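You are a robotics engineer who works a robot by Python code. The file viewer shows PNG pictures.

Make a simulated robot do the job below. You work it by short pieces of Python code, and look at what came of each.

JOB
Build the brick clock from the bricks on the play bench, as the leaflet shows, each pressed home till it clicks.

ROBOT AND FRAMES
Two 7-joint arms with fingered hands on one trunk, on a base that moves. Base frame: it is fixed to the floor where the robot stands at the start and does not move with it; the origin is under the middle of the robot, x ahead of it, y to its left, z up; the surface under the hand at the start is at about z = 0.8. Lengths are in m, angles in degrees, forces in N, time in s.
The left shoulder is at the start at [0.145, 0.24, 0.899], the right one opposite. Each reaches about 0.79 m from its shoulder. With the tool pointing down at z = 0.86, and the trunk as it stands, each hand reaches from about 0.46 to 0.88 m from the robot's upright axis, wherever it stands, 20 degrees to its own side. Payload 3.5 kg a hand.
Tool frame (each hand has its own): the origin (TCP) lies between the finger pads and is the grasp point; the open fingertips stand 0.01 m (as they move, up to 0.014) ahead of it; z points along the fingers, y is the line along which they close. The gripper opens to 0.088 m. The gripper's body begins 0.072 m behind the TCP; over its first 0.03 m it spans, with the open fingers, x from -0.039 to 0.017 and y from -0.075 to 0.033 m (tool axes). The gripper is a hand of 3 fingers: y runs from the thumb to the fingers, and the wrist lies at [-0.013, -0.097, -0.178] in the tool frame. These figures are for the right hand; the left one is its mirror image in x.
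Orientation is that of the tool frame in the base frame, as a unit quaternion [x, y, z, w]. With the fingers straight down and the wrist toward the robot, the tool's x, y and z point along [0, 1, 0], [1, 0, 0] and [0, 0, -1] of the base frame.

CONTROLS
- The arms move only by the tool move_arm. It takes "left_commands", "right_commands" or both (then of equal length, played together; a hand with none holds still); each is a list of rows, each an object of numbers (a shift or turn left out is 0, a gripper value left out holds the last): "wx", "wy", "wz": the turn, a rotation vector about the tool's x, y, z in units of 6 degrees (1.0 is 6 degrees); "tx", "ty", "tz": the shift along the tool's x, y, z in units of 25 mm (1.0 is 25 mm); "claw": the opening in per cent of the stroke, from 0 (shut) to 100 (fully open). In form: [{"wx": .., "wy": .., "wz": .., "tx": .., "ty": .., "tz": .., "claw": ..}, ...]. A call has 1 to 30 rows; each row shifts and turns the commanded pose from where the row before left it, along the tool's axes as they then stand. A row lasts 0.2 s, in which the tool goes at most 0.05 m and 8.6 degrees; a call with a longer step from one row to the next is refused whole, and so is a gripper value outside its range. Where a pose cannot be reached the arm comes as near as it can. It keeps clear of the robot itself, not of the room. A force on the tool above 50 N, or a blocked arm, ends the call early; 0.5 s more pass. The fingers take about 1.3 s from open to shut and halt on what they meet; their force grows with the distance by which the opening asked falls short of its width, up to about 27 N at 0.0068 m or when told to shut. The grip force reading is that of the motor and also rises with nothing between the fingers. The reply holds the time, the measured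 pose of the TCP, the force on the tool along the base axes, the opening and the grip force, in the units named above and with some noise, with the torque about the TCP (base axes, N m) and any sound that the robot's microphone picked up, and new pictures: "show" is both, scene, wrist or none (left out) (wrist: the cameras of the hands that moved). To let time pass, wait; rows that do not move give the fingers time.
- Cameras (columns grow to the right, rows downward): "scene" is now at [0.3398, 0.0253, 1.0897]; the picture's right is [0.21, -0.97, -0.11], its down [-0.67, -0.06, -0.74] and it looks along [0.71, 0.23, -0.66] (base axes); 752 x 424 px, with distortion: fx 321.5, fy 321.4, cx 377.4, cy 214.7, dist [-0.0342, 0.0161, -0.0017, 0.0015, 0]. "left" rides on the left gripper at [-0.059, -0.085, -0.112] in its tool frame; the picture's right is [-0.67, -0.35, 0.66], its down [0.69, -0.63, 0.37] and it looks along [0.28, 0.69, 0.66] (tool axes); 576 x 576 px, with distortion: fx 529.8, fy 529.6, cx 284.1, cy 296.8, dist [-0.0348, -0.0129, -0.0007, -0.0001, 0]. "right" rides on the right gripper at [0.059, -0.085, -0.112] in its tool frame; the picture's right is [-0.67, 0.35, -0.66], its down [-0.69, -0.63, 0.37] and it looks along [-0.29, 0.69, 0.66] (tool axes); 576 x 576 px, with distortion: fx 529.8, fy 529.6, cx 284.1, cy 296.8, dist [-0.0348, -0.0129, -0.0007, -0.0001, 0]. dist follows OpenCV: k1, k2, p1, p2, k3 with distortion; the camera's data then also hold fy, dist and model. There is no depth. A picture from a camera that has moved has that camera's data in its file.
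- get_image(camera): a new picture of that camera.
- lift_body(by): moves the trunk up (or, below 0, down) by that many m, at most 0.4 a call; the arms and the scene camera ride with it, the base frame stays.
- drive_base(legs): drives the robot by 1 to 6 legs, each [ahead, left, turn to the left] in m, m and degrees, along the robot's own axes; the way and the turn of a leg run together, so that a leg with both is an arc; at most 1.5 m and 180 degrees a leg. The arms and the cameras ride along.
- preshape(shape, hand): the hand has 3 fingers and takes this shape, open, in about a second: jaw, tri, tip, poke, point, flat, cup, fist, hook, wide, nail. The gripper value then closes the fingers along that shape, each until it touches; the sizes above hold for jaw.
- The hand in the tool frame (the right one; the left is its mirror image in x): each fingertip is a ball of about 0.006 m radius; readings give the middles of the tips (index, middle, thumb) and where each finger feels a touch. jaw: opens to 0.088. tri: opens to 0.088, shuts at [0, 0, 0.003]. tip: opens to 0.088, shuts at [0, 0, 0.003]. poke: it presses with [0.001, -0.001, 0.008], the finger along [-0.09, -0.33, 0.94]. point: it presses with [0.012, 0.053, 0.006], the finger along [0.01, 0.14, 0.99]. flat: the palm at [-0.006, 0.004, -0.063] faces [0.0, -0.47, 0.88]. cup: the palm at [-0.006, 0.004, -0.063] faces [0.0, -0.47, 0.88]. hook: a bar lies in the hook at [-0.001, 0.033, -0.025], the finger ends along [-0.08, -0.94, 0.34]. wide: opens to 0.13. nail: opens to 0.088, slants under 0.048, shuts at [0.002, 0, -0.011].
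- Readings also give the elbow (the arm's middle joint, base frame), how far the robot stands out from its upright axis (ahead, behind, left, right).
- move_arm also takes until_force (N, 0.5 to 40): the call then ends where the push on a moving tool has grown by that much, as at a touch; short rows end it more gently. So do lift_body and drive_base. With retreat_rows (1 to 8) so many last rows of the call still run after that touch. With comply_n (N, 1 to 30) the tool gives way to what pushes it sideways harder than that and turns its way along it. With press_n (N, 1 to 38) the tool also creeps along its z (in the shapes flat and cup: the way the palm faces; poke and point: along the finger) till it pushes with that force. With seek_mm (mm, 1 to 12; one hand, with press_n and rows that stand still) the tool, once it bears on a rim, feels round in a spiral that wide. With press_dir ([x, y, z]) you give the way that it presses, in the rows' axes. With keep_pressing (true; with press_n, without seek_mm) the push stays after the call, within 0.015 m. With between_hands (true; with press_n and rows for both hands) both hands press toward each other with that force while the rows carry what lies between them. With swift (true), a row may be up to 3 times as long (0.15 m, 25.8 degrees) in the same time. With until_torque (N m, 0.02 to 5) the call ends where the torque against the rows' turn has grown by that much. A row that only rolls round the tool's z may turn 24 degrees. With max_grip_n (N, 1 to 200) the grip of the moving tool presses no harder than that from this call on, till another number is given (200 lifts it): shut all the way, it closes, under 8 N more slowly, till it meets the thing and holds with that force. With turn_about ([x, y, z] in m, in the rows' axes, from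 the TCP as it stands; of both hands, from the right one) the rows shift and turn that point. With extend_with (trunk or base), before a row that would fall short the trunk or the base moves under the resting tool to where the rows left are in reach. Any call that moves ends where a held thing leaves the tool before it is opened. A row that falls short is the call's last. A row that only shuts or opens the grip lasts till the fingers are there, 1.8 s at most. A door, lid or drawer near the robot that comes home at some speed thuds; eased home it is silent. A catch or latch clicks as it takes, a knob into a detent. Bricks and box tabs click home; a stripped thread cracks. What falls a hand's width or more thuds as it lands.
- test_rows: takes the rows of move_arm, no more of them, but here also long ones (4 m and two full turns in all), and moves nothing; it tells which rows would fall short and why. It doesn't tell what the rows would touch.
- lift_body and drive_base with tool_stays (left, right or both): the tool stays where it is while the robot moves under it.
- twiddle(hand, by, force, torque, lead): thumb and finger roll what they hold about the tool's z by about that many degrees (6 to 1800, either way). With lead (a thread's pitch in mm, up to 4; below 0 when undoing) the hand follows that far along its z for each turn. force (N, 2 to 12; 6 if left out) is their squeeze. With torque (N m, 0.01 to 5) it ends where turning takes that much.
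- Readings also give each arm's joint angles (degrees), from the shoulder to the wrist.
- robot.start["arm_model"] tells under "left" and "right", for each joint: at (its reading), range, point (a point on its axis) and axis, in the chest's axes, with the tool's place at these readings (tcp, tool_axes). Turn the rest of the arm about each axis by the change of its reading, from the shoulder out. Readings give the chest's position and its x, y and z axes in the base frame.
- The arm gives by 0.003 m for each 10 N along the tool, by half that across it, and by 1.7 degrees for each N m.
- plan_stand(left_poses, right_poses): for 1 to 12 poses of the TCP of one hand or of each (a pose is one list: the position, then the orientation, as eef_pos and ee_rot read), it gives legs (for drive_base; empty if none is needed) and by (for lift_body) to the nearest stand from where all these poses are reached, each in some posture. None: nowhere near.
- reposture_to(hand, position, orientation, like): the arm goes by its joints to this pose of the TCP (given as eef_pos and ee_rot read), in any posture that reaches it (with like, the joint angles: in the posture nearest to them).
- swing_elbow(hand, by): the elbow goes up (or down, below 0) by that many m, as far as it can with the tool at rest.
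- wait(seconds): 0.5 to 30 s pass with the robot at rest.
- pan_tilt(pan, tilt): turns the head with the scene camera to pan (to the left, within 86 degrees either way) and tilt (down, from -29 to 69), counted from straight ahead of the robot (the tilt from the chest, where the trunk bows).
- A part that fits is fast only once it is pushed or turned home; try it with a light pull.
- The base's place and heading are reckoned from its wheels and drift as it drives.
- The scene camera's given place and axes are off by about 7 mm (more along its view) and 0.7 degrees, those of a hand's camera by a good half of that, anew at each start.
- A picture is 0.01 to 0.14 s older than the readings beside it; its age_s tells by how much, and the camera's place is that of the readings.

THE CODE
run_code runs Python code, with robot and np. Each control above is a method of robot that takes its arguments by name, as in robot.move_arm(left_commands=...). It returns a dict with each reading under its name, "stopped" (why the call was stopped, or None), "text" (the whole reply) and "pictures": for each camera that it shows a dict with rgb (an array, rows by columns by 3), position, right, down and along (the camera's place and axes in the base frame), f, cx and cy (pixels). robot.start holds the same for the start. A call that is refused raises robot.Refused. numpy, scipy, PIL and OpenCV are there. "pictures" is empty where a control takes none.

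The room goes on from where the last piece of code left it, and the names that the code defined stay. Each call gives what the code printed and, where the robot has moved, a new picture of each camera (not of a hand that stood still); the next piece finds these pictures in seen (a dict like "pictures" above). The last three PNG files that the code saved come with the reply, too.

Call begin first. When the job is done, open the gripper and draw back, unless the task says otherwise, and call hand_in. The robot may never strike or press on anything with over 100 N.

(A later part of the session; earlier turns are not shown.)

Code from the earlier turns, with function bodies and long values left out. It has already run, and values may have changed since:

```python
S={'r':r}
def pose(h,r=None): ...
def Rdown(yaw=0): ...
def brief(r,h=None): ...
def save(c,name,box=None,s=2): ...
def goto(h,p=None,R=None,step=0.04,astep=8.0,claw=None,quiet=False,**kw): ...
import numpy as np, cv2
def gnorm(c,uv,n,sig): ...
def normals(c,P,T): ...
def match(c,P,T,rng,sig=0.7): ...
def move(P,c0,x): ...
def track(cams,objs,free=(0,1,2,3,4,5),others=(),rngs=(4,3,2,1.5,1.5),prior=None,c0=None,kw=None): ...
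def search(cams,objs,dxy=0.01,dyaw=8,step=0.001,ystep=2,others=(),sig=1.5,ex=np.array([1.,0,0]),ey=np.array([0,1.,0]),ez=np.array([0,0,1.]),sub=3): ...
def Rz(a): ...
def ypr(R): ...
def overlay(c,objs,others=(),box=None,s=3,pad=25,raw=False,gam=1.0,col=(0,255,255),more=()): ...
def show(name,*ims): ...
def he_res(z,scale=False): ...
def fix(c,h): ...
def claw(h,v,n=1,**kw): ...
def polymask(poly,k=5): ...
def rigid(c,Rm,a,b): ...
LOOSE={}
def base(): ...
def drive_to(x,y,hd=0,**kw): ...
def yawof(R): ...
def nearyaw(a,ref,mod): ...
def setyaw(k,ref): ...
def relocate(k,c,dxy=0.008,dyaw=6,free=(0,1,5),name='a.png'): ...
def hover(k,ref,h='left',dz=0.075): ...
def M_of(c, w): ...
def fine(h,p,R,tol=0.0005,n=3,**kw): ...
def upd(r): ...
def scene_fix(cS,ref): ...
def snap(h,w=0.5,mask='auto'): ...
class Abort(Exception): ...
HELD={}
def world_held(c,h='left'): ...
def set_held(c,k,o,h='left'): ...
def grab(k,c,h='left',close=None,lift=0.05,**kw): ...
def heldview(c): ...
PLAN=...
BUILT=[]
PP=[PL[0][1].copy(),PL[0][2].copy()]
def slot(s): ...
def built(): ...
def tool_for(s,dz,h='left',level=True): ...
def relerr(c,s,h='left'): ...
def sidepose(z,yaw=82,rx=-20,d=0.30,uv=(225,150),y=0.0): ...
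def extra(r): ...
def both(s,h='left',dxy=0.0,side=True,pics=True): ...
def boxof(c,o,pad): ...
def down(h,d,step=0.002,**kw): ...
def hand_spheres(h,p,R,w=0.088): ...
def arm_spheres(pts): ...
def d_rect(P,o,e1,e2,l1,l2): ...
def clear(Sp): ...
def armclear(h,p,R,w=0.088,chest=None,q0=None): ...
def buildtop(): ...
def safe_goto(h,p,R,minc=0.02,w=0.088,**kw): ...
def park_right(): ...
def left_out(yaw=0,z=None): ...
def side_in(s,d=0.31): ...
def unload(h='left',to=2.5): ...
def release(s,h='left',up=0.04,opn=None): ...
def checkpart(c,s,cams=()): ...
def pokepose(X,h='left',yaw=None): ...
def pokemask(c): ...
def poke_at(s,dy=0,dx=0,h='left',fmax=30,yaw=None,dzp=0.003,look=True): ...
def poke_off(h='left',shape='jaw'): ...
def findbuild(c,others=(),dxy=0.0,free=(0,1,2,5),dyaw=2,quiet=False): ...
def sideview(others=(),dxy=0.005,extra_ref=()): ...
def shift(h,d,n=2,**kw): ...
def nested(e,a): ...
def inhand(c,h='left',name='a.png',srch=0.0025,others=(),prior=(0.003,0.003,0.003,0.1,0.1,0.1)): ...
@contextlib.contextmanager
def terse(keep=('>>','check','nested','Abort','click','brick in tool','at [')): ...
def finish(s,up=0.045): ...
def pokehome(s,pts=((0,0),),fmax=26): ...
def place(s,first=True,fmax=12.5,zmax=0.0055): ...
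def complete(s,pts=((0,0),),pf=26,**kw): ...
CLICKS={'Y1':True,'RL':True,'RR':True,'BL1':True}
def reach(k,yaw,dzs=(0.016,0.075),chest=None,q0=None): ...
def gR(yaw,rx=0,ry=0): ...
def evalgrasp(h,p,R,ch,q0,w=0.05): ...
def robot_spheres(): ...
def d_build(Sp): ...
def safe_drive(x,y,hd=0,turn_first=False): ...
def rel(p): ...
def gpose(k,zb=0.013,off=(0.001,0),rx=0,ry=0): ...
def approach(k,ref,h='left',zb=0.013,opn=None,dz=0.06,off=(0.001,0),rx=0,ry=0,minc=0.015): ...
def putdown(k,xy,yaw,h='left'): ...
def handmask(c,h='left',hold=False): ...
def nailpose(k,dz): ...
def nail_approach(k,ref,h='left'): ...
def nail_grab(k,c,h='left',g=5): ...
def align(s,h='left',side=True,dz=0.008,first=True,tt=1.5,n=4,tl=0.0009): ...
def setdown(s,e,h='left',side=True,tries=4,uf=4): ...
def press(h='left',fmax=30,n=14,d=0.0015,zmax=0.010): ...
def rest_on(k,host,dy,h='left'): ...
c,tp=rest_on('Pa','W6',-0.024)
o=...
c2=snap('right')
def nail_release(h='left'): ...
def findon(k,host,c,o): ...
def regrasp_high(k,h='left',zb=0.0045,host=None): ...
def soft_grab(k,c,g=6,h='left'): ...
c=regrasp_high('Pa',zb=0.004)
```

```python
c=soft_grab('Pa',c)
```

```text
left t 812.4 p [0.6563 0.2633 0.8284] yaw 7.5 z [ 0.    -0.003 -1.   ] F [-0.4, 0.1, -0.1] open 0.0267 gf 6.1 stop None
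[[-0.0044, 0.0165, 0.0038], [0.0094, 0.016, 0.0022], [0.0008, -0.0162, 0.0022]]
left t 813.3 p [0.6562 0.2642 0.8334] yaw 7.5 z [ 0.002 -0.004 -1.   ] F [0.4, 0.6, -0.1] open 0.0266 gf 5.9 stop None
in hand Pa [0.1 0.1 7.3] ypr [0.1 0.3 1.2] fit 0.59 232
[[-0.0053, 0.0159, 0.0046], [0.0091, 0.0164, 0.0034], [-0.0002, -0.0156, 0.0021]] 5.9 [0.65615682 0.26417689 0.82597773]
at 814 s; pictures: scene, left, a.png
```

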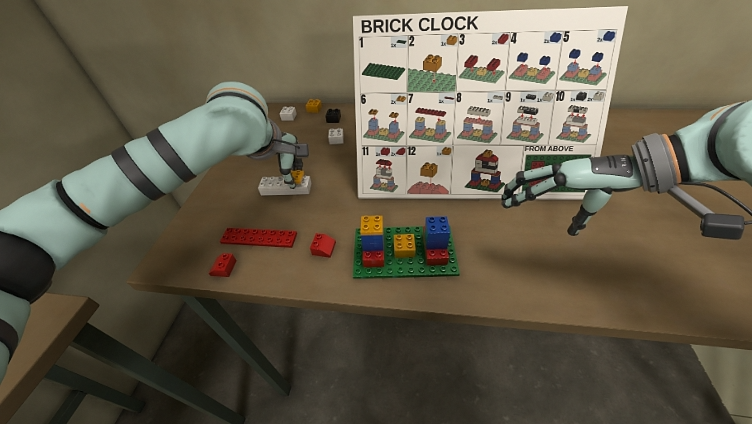

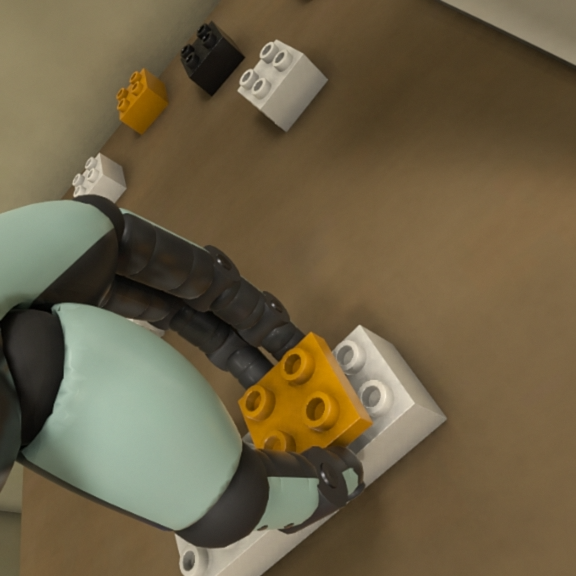

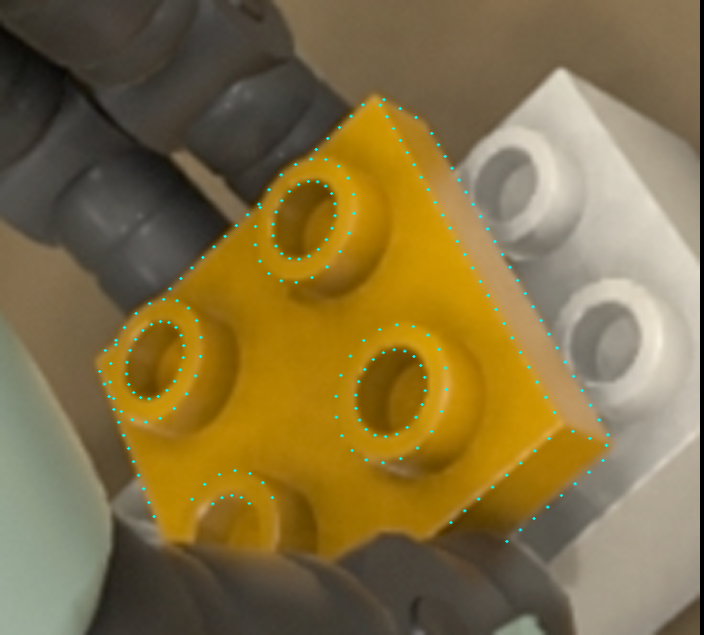

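```python
del LOOSE['Pa']
side_in('PR')
down('left',-0.03,step=0.01);safe_goto('left',[0.56,0.24,0.92],Rdown(9),w=0.04,quiet=True)
with terse(keep=('>>','slot')): c,e,a=align('PR',dz=0.0075)
with terse(keep=('>>','slot','nested')): c,e,a=setdown('PR',e,uf=2.5)
if nested(e,a):
    dz=finish('PR')
    if dz<0.004:
        oks,dz=pokehome('PR');CLICKS['PR']=any(oks)
```

```text
left t 816.4 p [0.6558 0.2641 0.8618] yaw 8.0 z [-0.003  0.003 -1.   ] F [-0.2, 0.4, -0.4] open 0.0267 gf 6.1 stop None
  brick vs slot (mm) [-1.8   2.57 29.23] ypr [-0.5 -1.8 -0.9]
  brick vs slot (mm) [-1.8   2.57 29.23] ypr [-0.5 -1.8 -0.9]
  brick vs slot (mm) [-0.58 -0.92  8.59] ypr [-0.2  0.5 -0.7]
  brick vs slot (mm) [-0.9  -1.15  8.98] ypr [-0.2  0.6 -0.9]
  brick vs slot (mm) [0.9  0.43 6.67] ypr [-0.1 -0.1  0.3]
  brick vs slot (mm) [ 0.19 -0.07  7.53] ypr [-0.2  0.3  0. ]
  brick vs slot (mm) [0.45 0.15 3.16] ypr [-0.2  0.3  0.4]
  brick vs slot (mm) [0.27 0.01 3.4 ] ypr [-0.3  0.3  0.4]
nested True
build [531.9  39.9 799.6] 9.53 moved [ 0.5 -1.   0.6] fit 0.56 1351
check PR dz 3.41 mm tilt [0.6 1. ] 0.6 591
  tip vs top [ 1.1 -0.   4. ]
  press dz -0.4 F [-1.5, -0.7, 3.1] gf 0.1 tip [-0.0023, 0.0001, 0.0033]
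  press dz -1.3 F [0.3, -0.1, 8.1] gf 0.1 tip [-0.0017, 0.0012, 0.0035]
  press dz -1.6 F [1.2, 0.7, 8.3] gf 0.0 tip [-0.0017, 0.0012, 0.0035]
  press dz -1.8 F [2.5, 0.2, 11.9] gf 0.0 tip [-0.0017, 0.0012, 0.0035]
  press dz -4.0 F [1.5, 0.5, 13.7] gf 0.0 tip [-0.0017, 0.0012, 0.0035]
  >> heard: click
  press dz -3.6 F [3.0, -2.1, 17.9] gf 0.2 tip [-0.0031, 0.0009, 0.0009]
CLICK [True]
build [531.3  38.3 798.6] 7.7 moved [-0.7 -2.3 -0.1] fit 0.22 1735
check PR dz -0.42 mm tilt [-0.3  0.2] 0.13 602
at 853 s; pictures: scene, right, left, a.png, b.png
```

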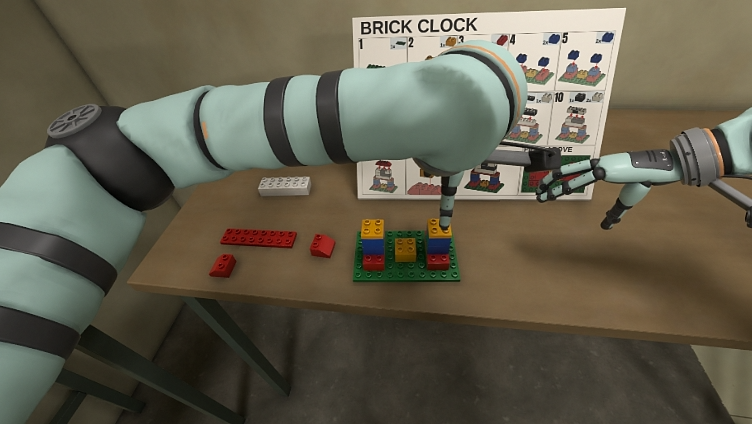

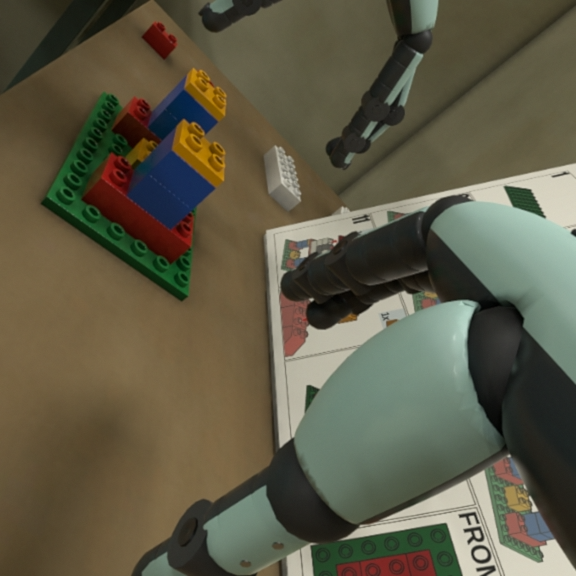

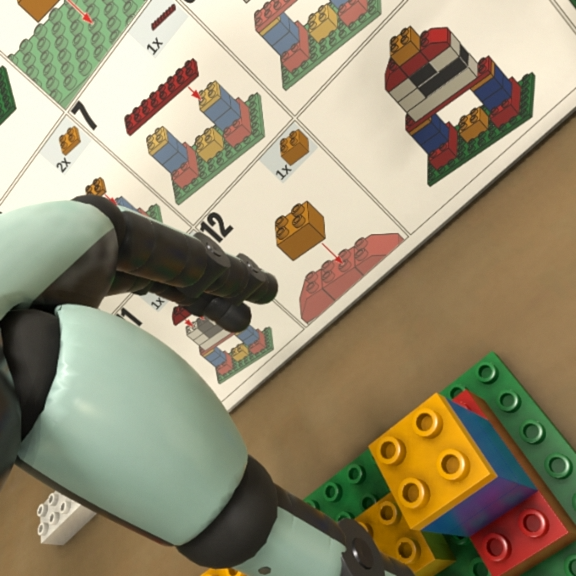

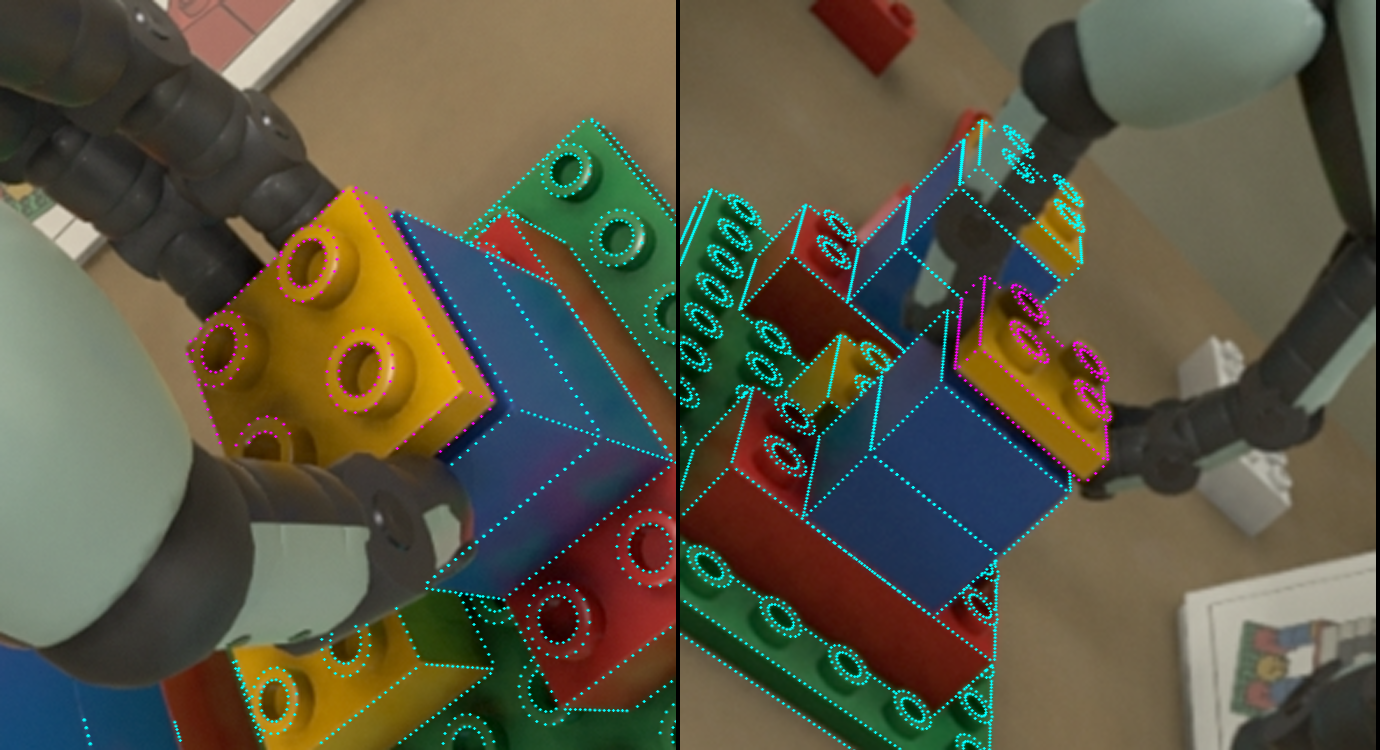

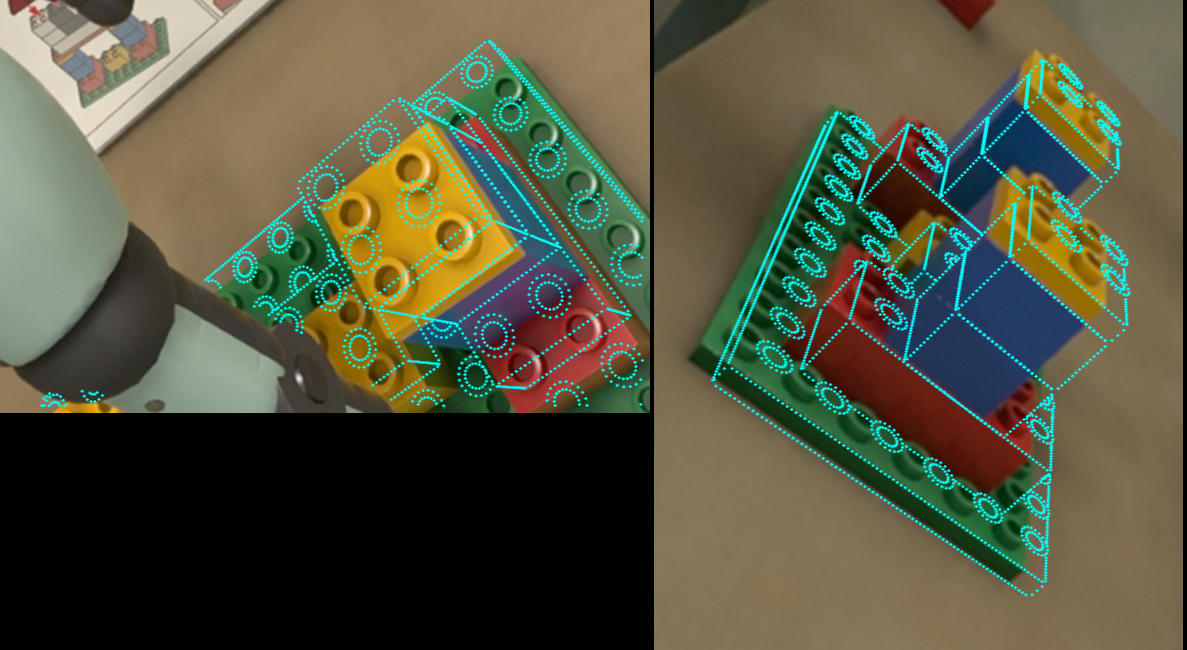

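```python
c=snap('left'); o,sc=search([c],built(),dxy=0.022,step=0.001,dyaw=10,ystep=2)
print(o[0][1],o[0][2],sc, PP)
PP[0],PP[1]=o[0][1],o[0][2]
findbuild(c)
print(PP)
checkpart(c,'PR',[sideview()])
```

```text
[0.52503964 0.03758531 0.79861741] [[ 0.99135824 -0.13118247  0.        ]
 [ 0.13118247  0.99135824  0.        ]
 [ 0.          0.          1.        ]] 0.586997366638949 [array([0.53203964, 0.04058531, 0.79861741]), array([[ 0.98617613, -0.16570046,  0.        ],
       [ 0.16570046,  0.98617613,  0.        ],
       [ 0.        ,  0.        ,  1.        ]])]
build [525.2  37.4 798.8] 7.76 moved [ 0.1 -0.1  0.2] fit 0.62 1532
[array([0.52518405, 0.03744271, 0.79878168]), array([[ 0.99083209, -0.13509911,  0.        ],
       [ 0.13509911,  0.99083209,  0.        ],
       [ 0.        ,  0.        ,  1.        ]])]
side [-2.8 -1.  -1.6] [ 0.04  0.3  -0.04] 0.47 2954
check PR dz 0.09 mm tilt [ 0.7 -0.3] 0.66 606
at 858 s; pictures: scene
```

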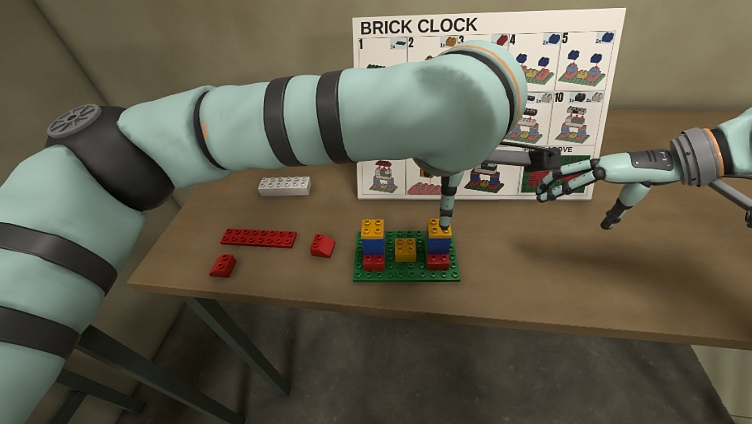

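```python
import inspect
fs=[k for k,v in list(globals().items()) if inspect.isfunction(v)]
print(fs)
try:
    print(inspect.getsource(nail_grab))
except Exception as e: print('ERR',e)
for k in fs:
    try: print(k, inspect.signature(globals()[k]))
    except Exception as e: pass
print(PLAN)
print(BUILT, CLICKS)
```

```text
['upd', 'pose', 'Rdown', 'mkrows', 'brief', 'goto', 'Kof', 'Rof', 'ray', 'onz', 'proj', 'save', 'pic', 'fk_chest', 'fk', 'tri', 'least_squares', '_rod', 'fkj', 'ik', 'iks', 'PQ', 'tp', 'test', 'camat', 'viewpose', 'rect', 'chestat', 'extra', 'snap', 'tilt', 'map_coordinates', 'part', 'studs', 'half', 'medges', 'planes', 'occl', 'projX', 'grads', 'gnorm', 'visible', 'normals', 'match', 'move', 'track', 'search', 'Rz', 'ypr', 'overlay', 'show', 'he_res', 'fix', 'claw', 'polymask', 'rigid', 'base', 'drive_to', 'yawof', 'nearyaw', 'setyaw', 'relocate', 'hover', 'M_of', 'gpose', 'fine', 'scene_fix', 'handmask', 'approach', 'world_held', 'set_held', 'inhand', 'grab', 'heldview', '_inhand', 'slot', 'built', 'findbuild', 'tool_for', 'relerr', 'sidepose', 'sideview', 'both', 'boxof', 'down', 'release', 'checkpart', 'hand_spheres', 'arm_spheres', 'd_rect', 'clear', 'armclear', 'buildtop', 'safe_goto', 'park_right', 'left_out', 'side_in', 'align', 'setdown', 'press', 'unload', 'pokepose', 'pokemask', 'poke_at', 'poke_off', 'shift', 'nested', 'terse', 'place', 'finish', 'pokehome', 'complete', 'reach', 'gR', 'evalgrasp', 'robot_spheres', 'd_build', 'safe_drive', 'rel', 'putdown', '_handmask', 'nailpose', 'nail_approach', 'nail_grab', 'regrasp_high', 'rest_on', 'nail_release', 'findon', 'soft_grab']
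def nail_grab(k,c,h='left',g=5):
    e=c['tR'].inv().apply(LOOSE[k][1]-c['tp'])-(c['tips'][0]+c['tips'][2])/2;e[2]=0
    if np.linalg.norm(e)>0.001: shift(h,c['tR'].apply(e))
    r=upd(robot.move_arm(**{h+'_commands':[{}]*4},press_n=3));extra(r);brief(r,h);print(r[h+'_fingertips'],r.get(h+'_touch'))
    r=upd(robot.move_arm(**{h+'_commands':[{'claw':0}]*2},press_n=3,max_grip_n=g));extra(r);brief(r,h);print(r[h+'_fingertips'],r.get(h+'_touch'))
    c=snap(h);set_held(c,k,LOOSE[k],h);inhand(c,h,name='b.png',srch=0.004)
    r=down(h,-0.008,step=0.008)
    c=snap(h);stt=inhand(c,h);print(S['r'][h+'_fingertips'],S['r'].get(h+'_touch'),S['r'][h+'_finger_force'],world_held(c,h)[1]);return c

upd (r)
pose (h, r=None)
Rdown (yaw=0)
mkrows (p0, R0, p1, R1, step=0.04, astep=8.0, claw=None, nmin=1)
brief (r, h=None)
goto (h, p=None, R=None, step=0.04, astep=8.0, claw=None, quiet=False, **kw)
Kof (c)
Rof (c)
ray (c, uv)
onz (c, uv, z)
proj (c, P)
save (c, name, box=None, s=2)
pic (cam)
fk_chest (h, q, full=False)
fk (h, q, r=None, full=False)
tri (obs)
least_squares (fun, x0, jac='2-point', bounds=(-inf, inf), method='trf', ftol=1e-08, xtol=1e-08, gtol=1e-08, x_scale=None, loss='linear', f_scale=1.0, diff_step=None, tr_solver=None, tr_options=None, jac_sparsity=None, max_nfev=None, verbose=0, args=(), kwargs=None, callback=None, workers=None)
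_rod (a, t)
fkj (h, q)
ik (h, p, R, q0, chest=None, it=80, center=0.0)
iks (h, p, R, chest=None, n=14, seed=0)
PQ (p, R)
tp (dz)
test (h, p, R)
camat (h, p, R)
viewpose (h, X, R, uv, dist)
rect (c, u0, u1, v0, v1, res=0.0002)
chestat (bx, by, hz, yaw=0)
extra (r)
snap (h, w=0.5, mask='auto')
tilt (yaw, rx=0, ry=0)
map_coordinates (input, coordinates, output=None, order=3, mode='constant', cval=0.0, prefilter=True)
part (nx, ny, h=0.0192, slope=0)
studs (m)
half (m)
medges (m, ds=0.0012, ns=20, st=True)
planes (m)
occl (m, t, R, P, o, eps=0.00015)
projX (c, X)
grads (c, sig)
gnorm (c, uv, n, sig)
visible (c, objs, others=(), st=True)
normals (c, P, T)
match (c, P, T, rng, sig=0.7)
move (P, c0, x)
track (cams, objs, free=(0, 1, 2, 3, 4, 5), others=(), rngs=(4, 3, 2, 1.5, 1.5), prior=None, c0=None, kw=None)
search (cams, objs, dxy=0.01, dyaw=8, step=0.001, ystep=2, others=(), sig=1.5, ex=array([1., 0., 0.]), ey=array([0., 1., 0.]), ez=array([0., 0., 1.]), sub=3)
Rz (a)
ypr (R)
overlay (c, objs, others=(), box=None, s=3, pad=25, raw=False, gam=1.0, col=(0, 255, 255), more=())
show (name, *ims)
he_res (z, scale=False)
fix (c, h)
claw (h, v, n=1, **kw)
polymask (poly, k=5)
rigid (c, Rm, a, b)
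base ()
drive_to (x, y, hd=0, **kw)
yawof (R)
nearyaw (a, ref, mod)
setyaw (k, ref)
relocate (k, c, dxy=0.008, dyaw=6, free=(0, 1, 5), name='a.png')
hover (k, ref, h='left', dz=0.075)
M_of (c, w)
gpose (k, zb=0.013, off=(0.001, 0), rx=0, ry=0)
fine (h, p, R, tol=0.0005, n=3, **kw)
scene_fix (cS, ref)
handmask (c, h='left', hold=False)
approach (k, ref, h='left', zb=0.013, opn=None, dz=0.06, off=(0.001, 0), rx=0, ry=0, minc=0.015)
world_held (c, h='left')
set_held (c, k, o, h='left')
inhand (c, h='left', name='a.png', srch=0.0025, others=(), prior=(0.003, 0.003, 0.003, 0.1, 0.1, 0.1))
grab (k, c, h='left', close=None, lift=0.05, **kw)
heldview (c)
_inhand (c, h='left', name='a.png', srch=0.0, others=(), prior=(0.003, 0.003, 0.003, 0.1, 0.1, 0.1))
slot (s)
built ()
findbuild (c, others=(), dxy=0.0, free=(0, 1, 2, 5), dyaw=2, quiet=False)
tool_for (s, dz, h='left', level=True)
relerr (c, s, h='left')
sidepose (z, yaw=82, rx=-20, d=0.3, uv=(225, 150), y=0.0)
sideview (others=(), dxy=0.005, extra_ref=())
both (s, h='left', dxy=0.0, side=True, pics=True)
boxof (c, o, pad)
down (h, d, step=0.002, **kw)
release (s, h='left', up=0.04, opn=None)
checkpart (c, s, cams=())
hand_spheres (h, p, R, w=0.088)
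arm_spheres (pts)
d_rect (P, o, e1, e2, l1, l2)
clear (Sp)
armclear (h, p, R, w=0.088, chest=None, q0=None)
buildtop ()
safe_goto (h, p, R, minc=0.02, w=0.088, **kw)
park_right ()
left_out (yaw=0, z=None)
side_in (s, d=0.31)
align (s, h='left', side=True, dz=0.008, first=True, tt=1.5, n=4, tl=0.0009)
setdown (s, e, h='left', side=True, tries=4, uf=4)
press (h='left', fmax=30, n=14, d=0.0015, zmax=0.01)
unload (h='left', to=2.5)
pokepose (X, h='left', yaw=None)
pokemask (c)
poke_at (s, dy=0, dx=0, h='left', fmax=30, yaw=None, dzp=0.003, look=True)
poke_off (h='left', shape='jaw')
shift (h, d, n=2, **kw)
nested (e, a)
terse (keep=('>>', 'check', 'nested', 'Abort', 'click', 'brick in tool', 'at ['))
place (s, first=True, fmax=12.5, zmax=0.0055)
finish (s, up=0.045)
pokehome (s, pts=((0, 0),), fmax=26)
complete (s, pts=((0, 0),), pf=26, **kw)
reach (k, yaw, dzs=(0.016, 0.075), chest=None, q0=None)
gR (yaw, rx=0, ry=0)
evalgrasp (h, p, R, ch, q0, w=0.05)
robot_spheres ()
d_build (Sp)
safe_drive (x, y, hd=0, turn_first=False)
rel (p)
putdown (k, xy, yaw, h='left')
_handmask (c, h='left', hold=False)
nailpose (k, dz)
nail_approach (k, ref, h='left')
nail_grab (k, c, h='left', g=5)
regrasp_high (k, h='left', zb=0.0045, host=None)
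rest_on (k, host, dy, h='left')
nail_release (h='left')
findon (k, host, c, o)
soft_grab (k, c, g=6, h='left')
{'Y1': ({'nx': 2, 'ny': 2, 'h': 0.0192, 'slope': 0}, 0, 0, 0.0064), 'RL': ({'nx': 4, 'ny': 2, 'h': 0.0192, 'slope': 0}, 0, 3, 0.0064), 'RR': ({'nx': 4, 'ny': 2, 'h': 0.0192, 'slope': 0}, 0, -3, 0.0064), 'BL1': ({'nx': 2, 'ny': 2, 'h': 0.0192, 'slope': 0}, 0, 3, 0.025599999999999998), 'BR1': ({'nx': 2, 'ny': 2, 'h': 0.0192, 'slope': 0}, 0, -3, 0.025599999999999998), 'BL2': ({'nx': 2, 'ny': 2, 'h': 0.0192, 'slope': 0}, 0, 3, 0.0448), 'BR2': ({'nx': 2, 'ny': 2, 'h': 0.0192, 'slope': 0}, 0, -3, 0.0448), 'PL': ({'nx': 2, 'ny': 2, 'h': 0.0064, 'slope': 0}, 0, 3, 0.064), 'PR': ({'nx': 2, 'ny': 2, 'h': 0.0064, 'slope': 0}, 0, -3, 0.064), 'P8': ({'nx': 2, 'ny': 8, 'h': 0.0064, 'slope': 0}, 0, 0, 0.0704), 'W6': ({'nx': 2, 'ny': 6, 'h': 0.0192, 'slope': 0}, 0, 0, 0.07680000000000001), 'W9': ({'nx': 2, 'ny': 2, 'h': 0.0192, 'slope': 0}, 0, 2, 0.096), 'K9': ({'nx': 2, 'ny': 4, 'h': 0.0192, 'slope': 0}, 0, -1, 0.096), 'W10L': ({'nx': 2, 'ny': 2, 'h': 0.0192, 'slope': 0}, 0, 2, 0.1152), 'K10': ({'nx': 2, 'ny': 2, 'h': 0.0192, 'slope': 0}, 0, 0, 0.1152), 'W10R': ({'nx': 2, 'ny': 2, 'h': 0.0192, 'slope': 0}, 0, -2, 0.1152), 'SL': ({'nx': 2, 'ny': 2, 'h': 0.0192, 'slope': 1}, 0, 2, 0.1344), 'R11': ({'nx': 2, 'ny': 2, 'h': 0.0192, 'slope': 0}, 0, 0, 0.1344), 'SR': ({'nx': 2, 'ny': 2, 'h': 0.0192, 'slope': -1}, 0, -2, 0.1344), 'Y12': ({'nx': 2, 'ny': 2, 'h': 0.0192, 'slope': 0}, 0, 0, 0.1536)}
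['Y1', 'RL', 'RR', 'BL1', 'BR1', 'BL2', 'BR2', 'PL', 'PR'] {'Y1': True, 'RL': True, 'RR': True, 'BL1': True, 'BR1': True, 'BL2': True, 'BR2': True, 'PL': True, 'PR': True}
at 858 s; pictures: none, as the robot has not moved
```

```python
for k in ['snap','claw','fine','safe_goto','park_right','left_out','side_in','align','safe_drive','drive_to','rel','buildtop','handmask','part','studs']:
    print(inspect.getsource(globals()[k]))
print(S['r'].keys())
print(pose('left'),pose('right')[0],base())
```

```text
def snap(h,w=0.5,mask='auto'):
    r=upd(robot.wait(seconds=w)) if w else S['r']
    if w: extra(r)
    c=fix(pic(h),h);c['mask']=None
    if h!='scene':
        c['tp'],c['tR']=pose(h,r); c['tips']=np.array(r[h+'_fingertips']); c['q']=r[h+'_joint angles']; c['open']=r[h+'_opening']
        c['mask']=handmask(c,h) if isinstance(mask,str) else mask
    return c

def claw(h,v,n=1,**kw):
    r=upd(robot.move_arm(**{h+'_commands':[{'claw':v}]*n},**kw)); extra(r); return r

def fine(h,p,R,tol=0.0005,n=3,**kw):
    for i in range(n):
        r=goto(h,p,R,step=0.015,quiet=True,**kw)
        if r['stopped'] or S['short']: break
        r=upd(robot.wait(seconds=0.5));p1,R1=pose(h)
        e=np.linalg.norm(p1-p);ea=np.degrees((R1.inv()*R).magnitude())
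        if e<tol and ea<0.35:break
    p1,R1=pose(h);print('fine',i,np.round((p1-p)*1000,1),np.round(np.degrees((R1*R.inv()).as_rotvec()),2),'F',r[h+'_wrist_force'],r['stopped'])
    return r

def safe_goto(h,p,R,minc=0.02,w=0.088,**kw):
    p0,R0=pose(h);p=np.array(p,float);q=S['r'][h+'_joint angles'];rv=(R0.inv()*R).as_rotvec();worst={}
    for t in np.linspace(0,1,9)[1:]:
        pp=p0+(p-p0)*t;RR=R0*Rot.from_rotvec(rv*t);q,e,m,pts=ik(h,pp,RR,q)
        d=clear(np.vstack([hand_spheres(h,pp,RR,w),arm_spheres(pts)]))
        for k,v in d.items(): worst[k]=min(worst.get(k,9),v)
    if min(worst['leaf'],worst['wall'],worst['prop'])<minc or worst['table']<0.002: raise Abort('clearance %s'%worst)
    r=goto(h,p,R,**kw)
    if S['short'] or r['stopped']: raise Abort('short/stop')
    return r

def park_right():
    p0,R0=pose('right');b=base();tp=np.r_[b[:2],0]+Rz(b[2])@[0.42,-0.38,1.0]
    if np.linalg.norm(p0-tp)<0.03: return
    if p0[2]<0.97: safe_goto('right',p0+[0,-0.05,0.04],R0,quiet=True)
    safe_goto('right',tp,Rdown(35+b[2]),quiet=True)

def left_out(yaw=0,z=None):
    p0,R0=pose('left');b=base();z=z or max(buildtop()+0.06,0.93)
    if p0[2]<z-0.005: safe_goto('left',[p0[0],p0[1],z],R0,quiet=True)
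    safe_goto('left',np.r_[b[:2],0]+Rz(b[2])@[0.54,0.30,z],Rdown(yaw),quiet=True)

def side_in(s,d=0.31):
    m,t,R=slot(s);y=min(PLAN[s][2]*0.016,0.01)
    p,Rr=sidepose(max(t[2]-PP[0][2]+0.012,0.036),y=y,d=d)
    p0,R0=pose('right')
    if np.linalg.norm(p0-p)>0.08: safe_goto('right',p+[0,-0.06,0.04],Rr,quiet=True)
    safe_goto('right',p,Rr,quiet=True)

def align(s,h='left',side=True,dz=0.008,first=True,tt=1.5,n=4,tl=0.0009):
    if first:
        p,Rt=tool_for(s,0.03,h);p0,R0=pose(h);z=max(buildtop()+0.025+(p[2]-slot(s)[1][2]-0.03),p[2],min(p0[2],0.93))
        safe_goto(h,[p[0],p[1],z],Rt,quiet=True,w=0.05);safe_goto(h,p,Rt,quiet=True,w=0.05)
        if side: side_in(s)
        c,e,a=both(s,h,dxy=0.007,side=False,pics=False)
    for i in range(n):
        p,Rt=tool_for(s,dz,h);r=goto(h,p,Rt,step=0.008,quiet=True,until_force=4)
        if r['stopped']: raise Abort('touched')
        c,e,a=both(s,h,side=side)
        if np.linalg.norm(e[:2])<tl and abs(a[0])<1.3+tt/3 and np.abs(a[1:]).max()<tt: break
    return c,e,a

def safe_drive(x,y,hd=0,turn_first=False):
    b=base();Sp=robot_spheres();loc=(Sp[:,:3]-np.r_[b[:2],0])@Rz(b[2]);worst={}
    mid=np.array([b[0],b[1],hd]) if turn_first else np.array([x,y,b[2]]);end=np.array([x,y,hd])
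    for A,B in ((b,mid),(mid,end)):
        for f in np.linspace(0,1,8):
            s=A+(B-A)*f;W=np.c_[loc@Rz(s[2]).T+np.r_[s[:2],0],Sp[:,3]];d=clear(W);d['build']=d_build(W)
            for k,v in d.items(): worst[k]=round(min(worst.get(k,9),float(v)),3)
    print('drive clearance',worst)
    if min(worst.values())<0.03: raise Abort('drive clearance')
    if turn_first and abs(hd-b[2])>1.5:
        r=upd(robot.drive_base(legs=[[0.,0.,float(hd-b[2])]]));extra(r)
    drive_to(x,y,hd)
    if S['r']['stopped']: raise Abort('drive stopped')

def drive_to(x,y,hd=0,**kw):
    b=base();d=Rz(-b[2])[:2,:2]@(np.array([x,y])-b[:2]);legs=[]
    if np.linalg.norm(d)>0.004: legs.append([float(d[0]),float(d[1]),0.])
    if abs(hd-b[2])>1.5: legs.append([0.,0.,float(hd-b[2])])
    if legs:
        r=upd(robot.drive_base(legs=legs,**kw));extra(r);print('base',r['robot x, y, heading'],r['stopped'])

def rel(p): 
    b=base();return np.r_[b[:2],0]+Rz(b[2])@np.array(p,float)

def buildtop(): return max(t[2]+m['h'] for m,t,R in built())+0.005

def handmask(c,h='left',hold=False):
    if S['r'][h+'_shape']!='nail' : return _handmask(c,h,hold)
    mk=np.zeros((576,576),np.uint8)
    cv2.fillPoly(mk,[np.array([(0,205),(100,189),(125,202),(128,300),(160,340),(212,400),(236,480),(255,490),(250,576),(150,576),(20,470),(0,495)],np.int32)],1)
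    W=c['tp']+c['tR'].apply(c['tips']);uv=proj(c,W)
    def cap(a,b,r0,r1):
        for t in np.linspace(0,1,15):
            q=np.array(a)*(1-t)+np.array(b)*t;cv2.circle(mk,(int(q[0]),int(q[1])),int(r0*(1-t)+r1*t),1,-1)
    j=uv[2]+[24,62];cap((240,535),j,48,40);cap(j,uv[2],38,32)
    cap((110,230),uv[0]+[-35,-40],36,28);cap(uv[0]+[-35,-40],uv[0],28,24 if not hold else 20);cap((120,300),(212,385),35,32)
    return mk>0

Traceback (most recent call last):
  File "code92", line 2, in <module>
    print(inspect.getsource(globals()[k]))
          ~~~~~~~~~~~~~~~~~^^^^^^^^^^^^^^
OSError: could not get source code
at 858 s; pictures: none, as the robot has not moved
```

```python
left_out(4)
r=upd(robot.preshape(shape='nail',hand='left'));extra(r)
r=claw('left',50,max_grip_n=200);print(r['left_opening'],r['left_fingertips'])
c=nail_approach('P8',3.8)
```

```text
0.043 [[-0.0002, 0.0281, -0.0099], [0.0074, -0.0028, -0.0385], [0.0005, -0.0295, -0.0117]]
P8 at [0.527  0.2903 0.7985] yaw 3.6 moved [ 2.5 -0.5  0. ] sc 0.66 0.66 760
fine 1 [0.2 1.5 1.4] [-0.33  0.31  0.36] F [0.3, -0.1, 0.0] None
P8 at [0.5271 0.2897 0.7985] yaw 3.6 moved [ 0.2 -0.6  0. ] sc 0.69 0.62 668
fine 1 [ 0.7 -0.7 -0.7] [-0.24 -0.09  0.24] F [0.3, 0.0, -0.1] None
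P8 at [0.5279 0.2902 0.7985] yaw 3.6 moved [0.8 0.6 0. ] sc 0.64 0.63 596
plate in tool [ 1.5 -0.5 -0. ] [[-0.0002, 0.0281, -0.0099], [0.0074, -0.0028, -0.0385], [0.0005, -0.0295, -0.0117]] None [0.08, -0.09, -0.04]
at 875 s; pictures: scene, left, a.png
```

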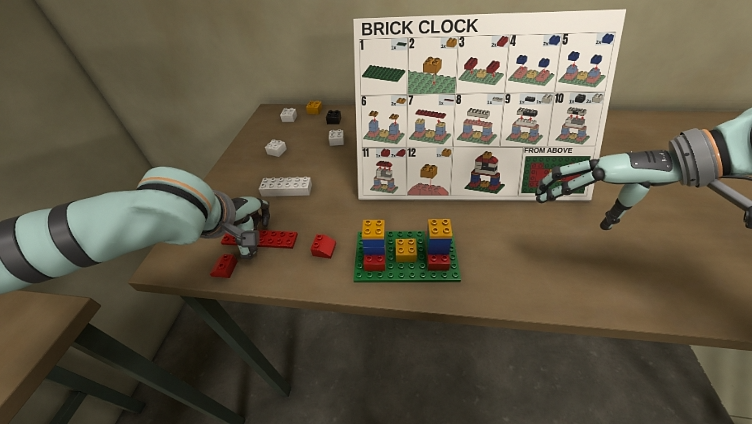

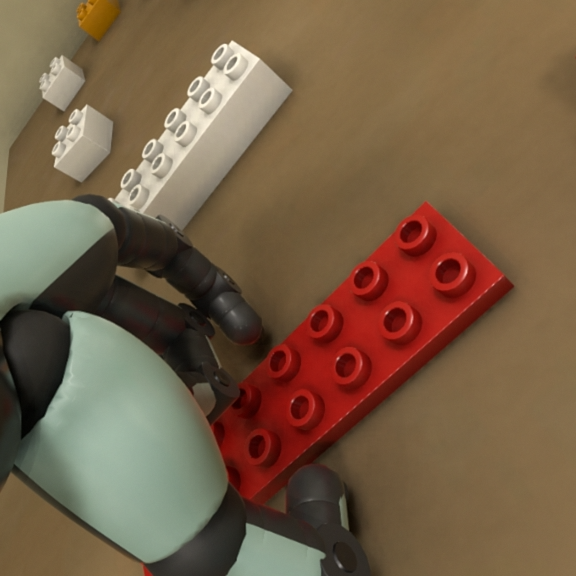

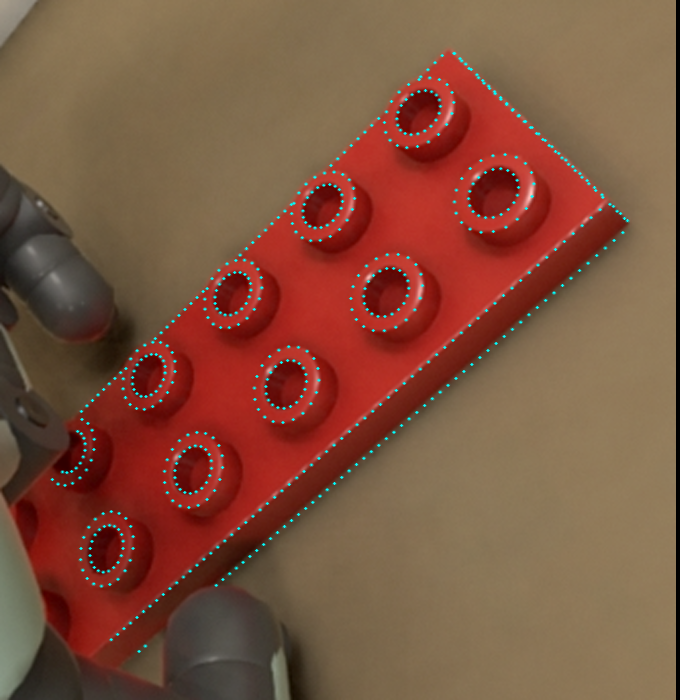

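```python
c=nail_grab('P8',c)
```

```text
left t 876.3 p [0.528  0.2897 0.7954] yaw 3.7 z [ 0.004 -0.004 -1.   ] F [-0.1, 0.1, 3.2] open 0.043 gf 0.1 stop None
[[-0.0001, 0.0281, -0.0114], [0.0074, -0.0028, -0.0385], [0.0005, -0.0295, -0.0117]] [[-0.0029, 0.0254, -0.0032], None, [0.0032, -0.0251, -0.0039]]
left t 877.2 p [0.5281 0.2897 0.7949] yaw 3.9 z [ 0.004 -0.001 -1.   ] F [1.8, -0.6, 2.2] open 0.032 gf 3.4 stop None
[[-0.0015, 0.0182, -0.0112], [0.0074, -0.0028, -0.0385], [-0.0006, -0.0233, -0.0113]] [[-0.0033, 0.0156, -0.0056], None, [0.0003, -0.0181, -0.0077]]
in hand P8 [-0.5 -1.6 -3.7] ypr [-1.1  0.   0.4] fit 0.69 525
left t 878.4 p [0.5285 0.2906 0.8033] yaw 3.9 z [ 0.003 -0.003 -1.   ] F [-0.1, -0.3, 0.3] open 0.0264 gf 4.8 stop None
in hand P8 [-0.2 -0.5 -1.3] ypr [-1.8 -5.2  4.1] fit 0.7 549
[[-0.0022, 0.0185, -0.0115], [0.0076, -0.003, -0.0483], [-0.0016, -0.021, -0.0108]] [[0.0006, 0.0148, -0.0084], None, [0.0012, -0.017, -0.006]] 4.8 [0.52797024 0.29022867 0.8046902 ]
at 879 s; pictures: scene, left, b.png, a.png
```

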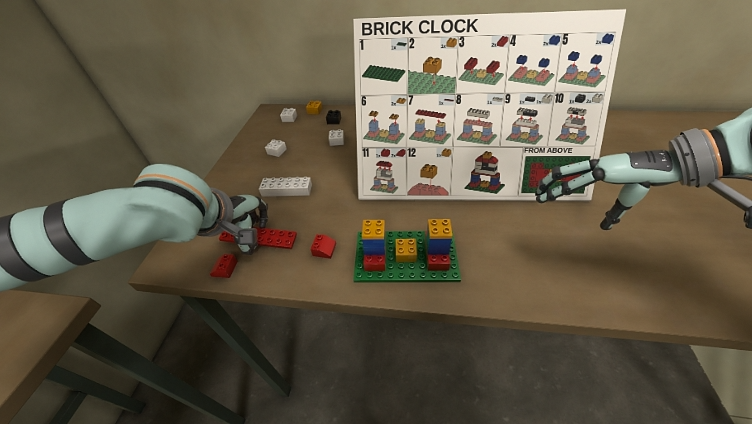

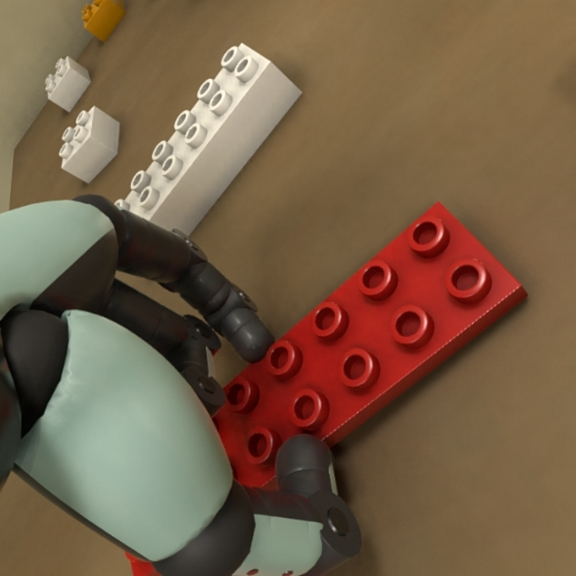

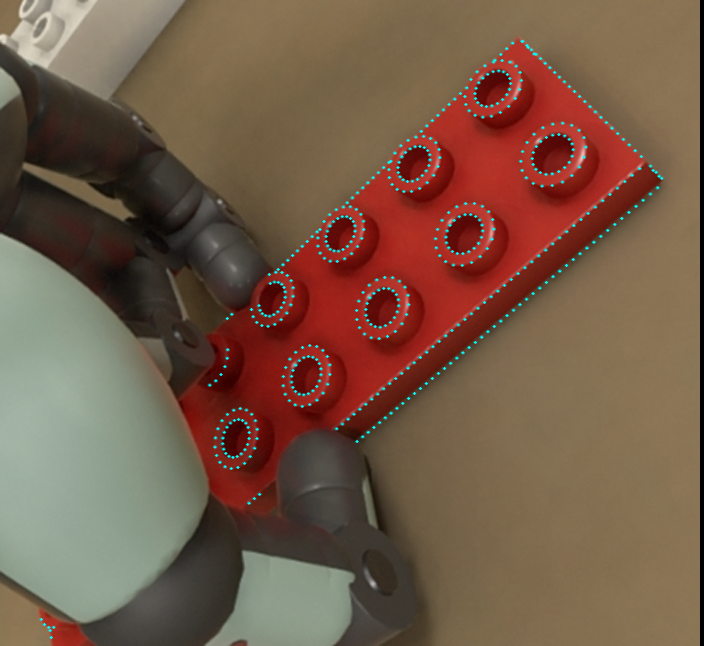

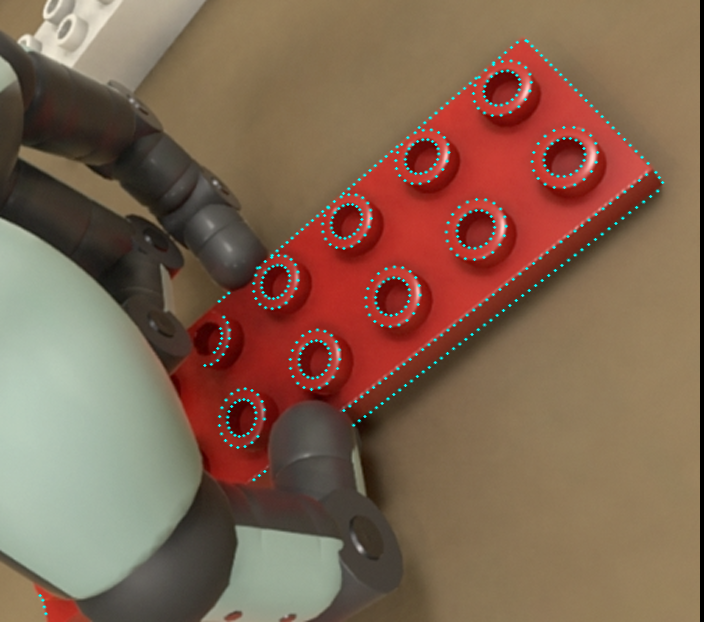

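```python
r=down('left',-0.008,step=0.008)
c=snap('left');stt=inhand(c,'left');print(S['r'].get('left_touch'),S['r']['left_finger_force'],world_held(c)[1])
```

```text
left t 879.5 p [0.5292 0.2899 0.8115] yaw 4.0 z [ 0.002 -0.004 -1.   ] F [0.4, 0.4, -0.3] open 0.0265 gf 4.7 stop None
in hand P8 [ 0.9 -1.7 -0.2] ypr [-2.1 -5.5  4.6] fit 0.69 547
[[-0.0003, 0.0141, -0.0082], None, [0.0014, -0.0175, -0.0061]] 5.2 [0.52751779 0.29074879 0.8116136 ]
at 880 s; pictures: scene, left, a.png
```

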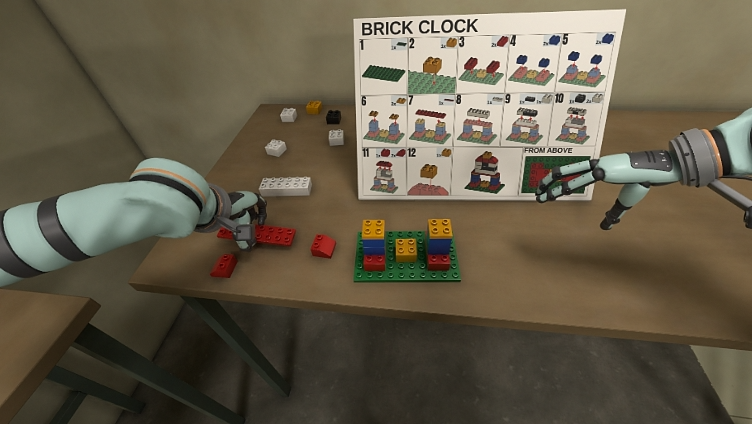

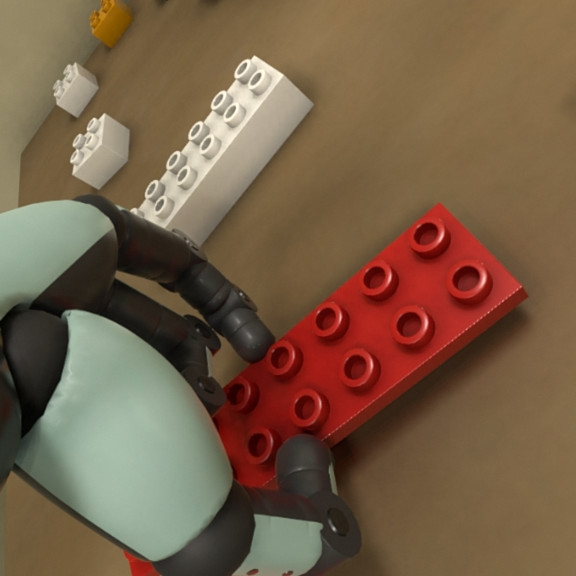

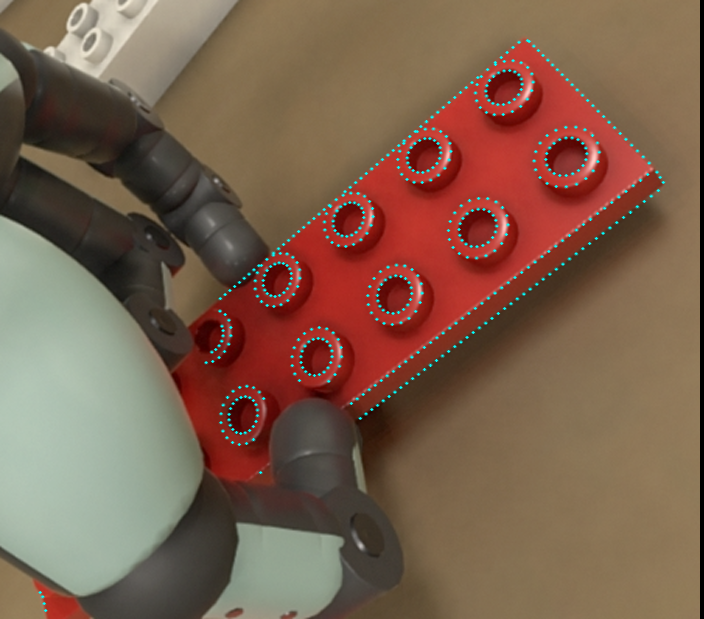

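```python
relocate('W6',c,dxy=0.008,dyaw=6,name='b.png')
c,tp=rest_on('P8','W6',0.008)
o=world_held(c);print(o[1],ypr(o[2]),LOOSE['W6'][1])
```

```text
W6 at [0.6527 0.287  0.7985] yaw 7.9 moved [-0.4  0.2  0. ] sc 0.68 0.65 592
in hand P8 [-0.1 -0.  -1.5] ypr [-2.2 -5.5  7.7] fit 0.68 562
[[0.0002, 0.015, -0.0074], None, [0.0016, -0.0172, -0.005]]
[0.6542542  0.29402555 0.83814204] [ 5.62861391 -5.79028714  7.96670994] [0.65273018 0.28702881 0.7985    ]
at 883 s; pictures: scene, left, b.png, a.png
```

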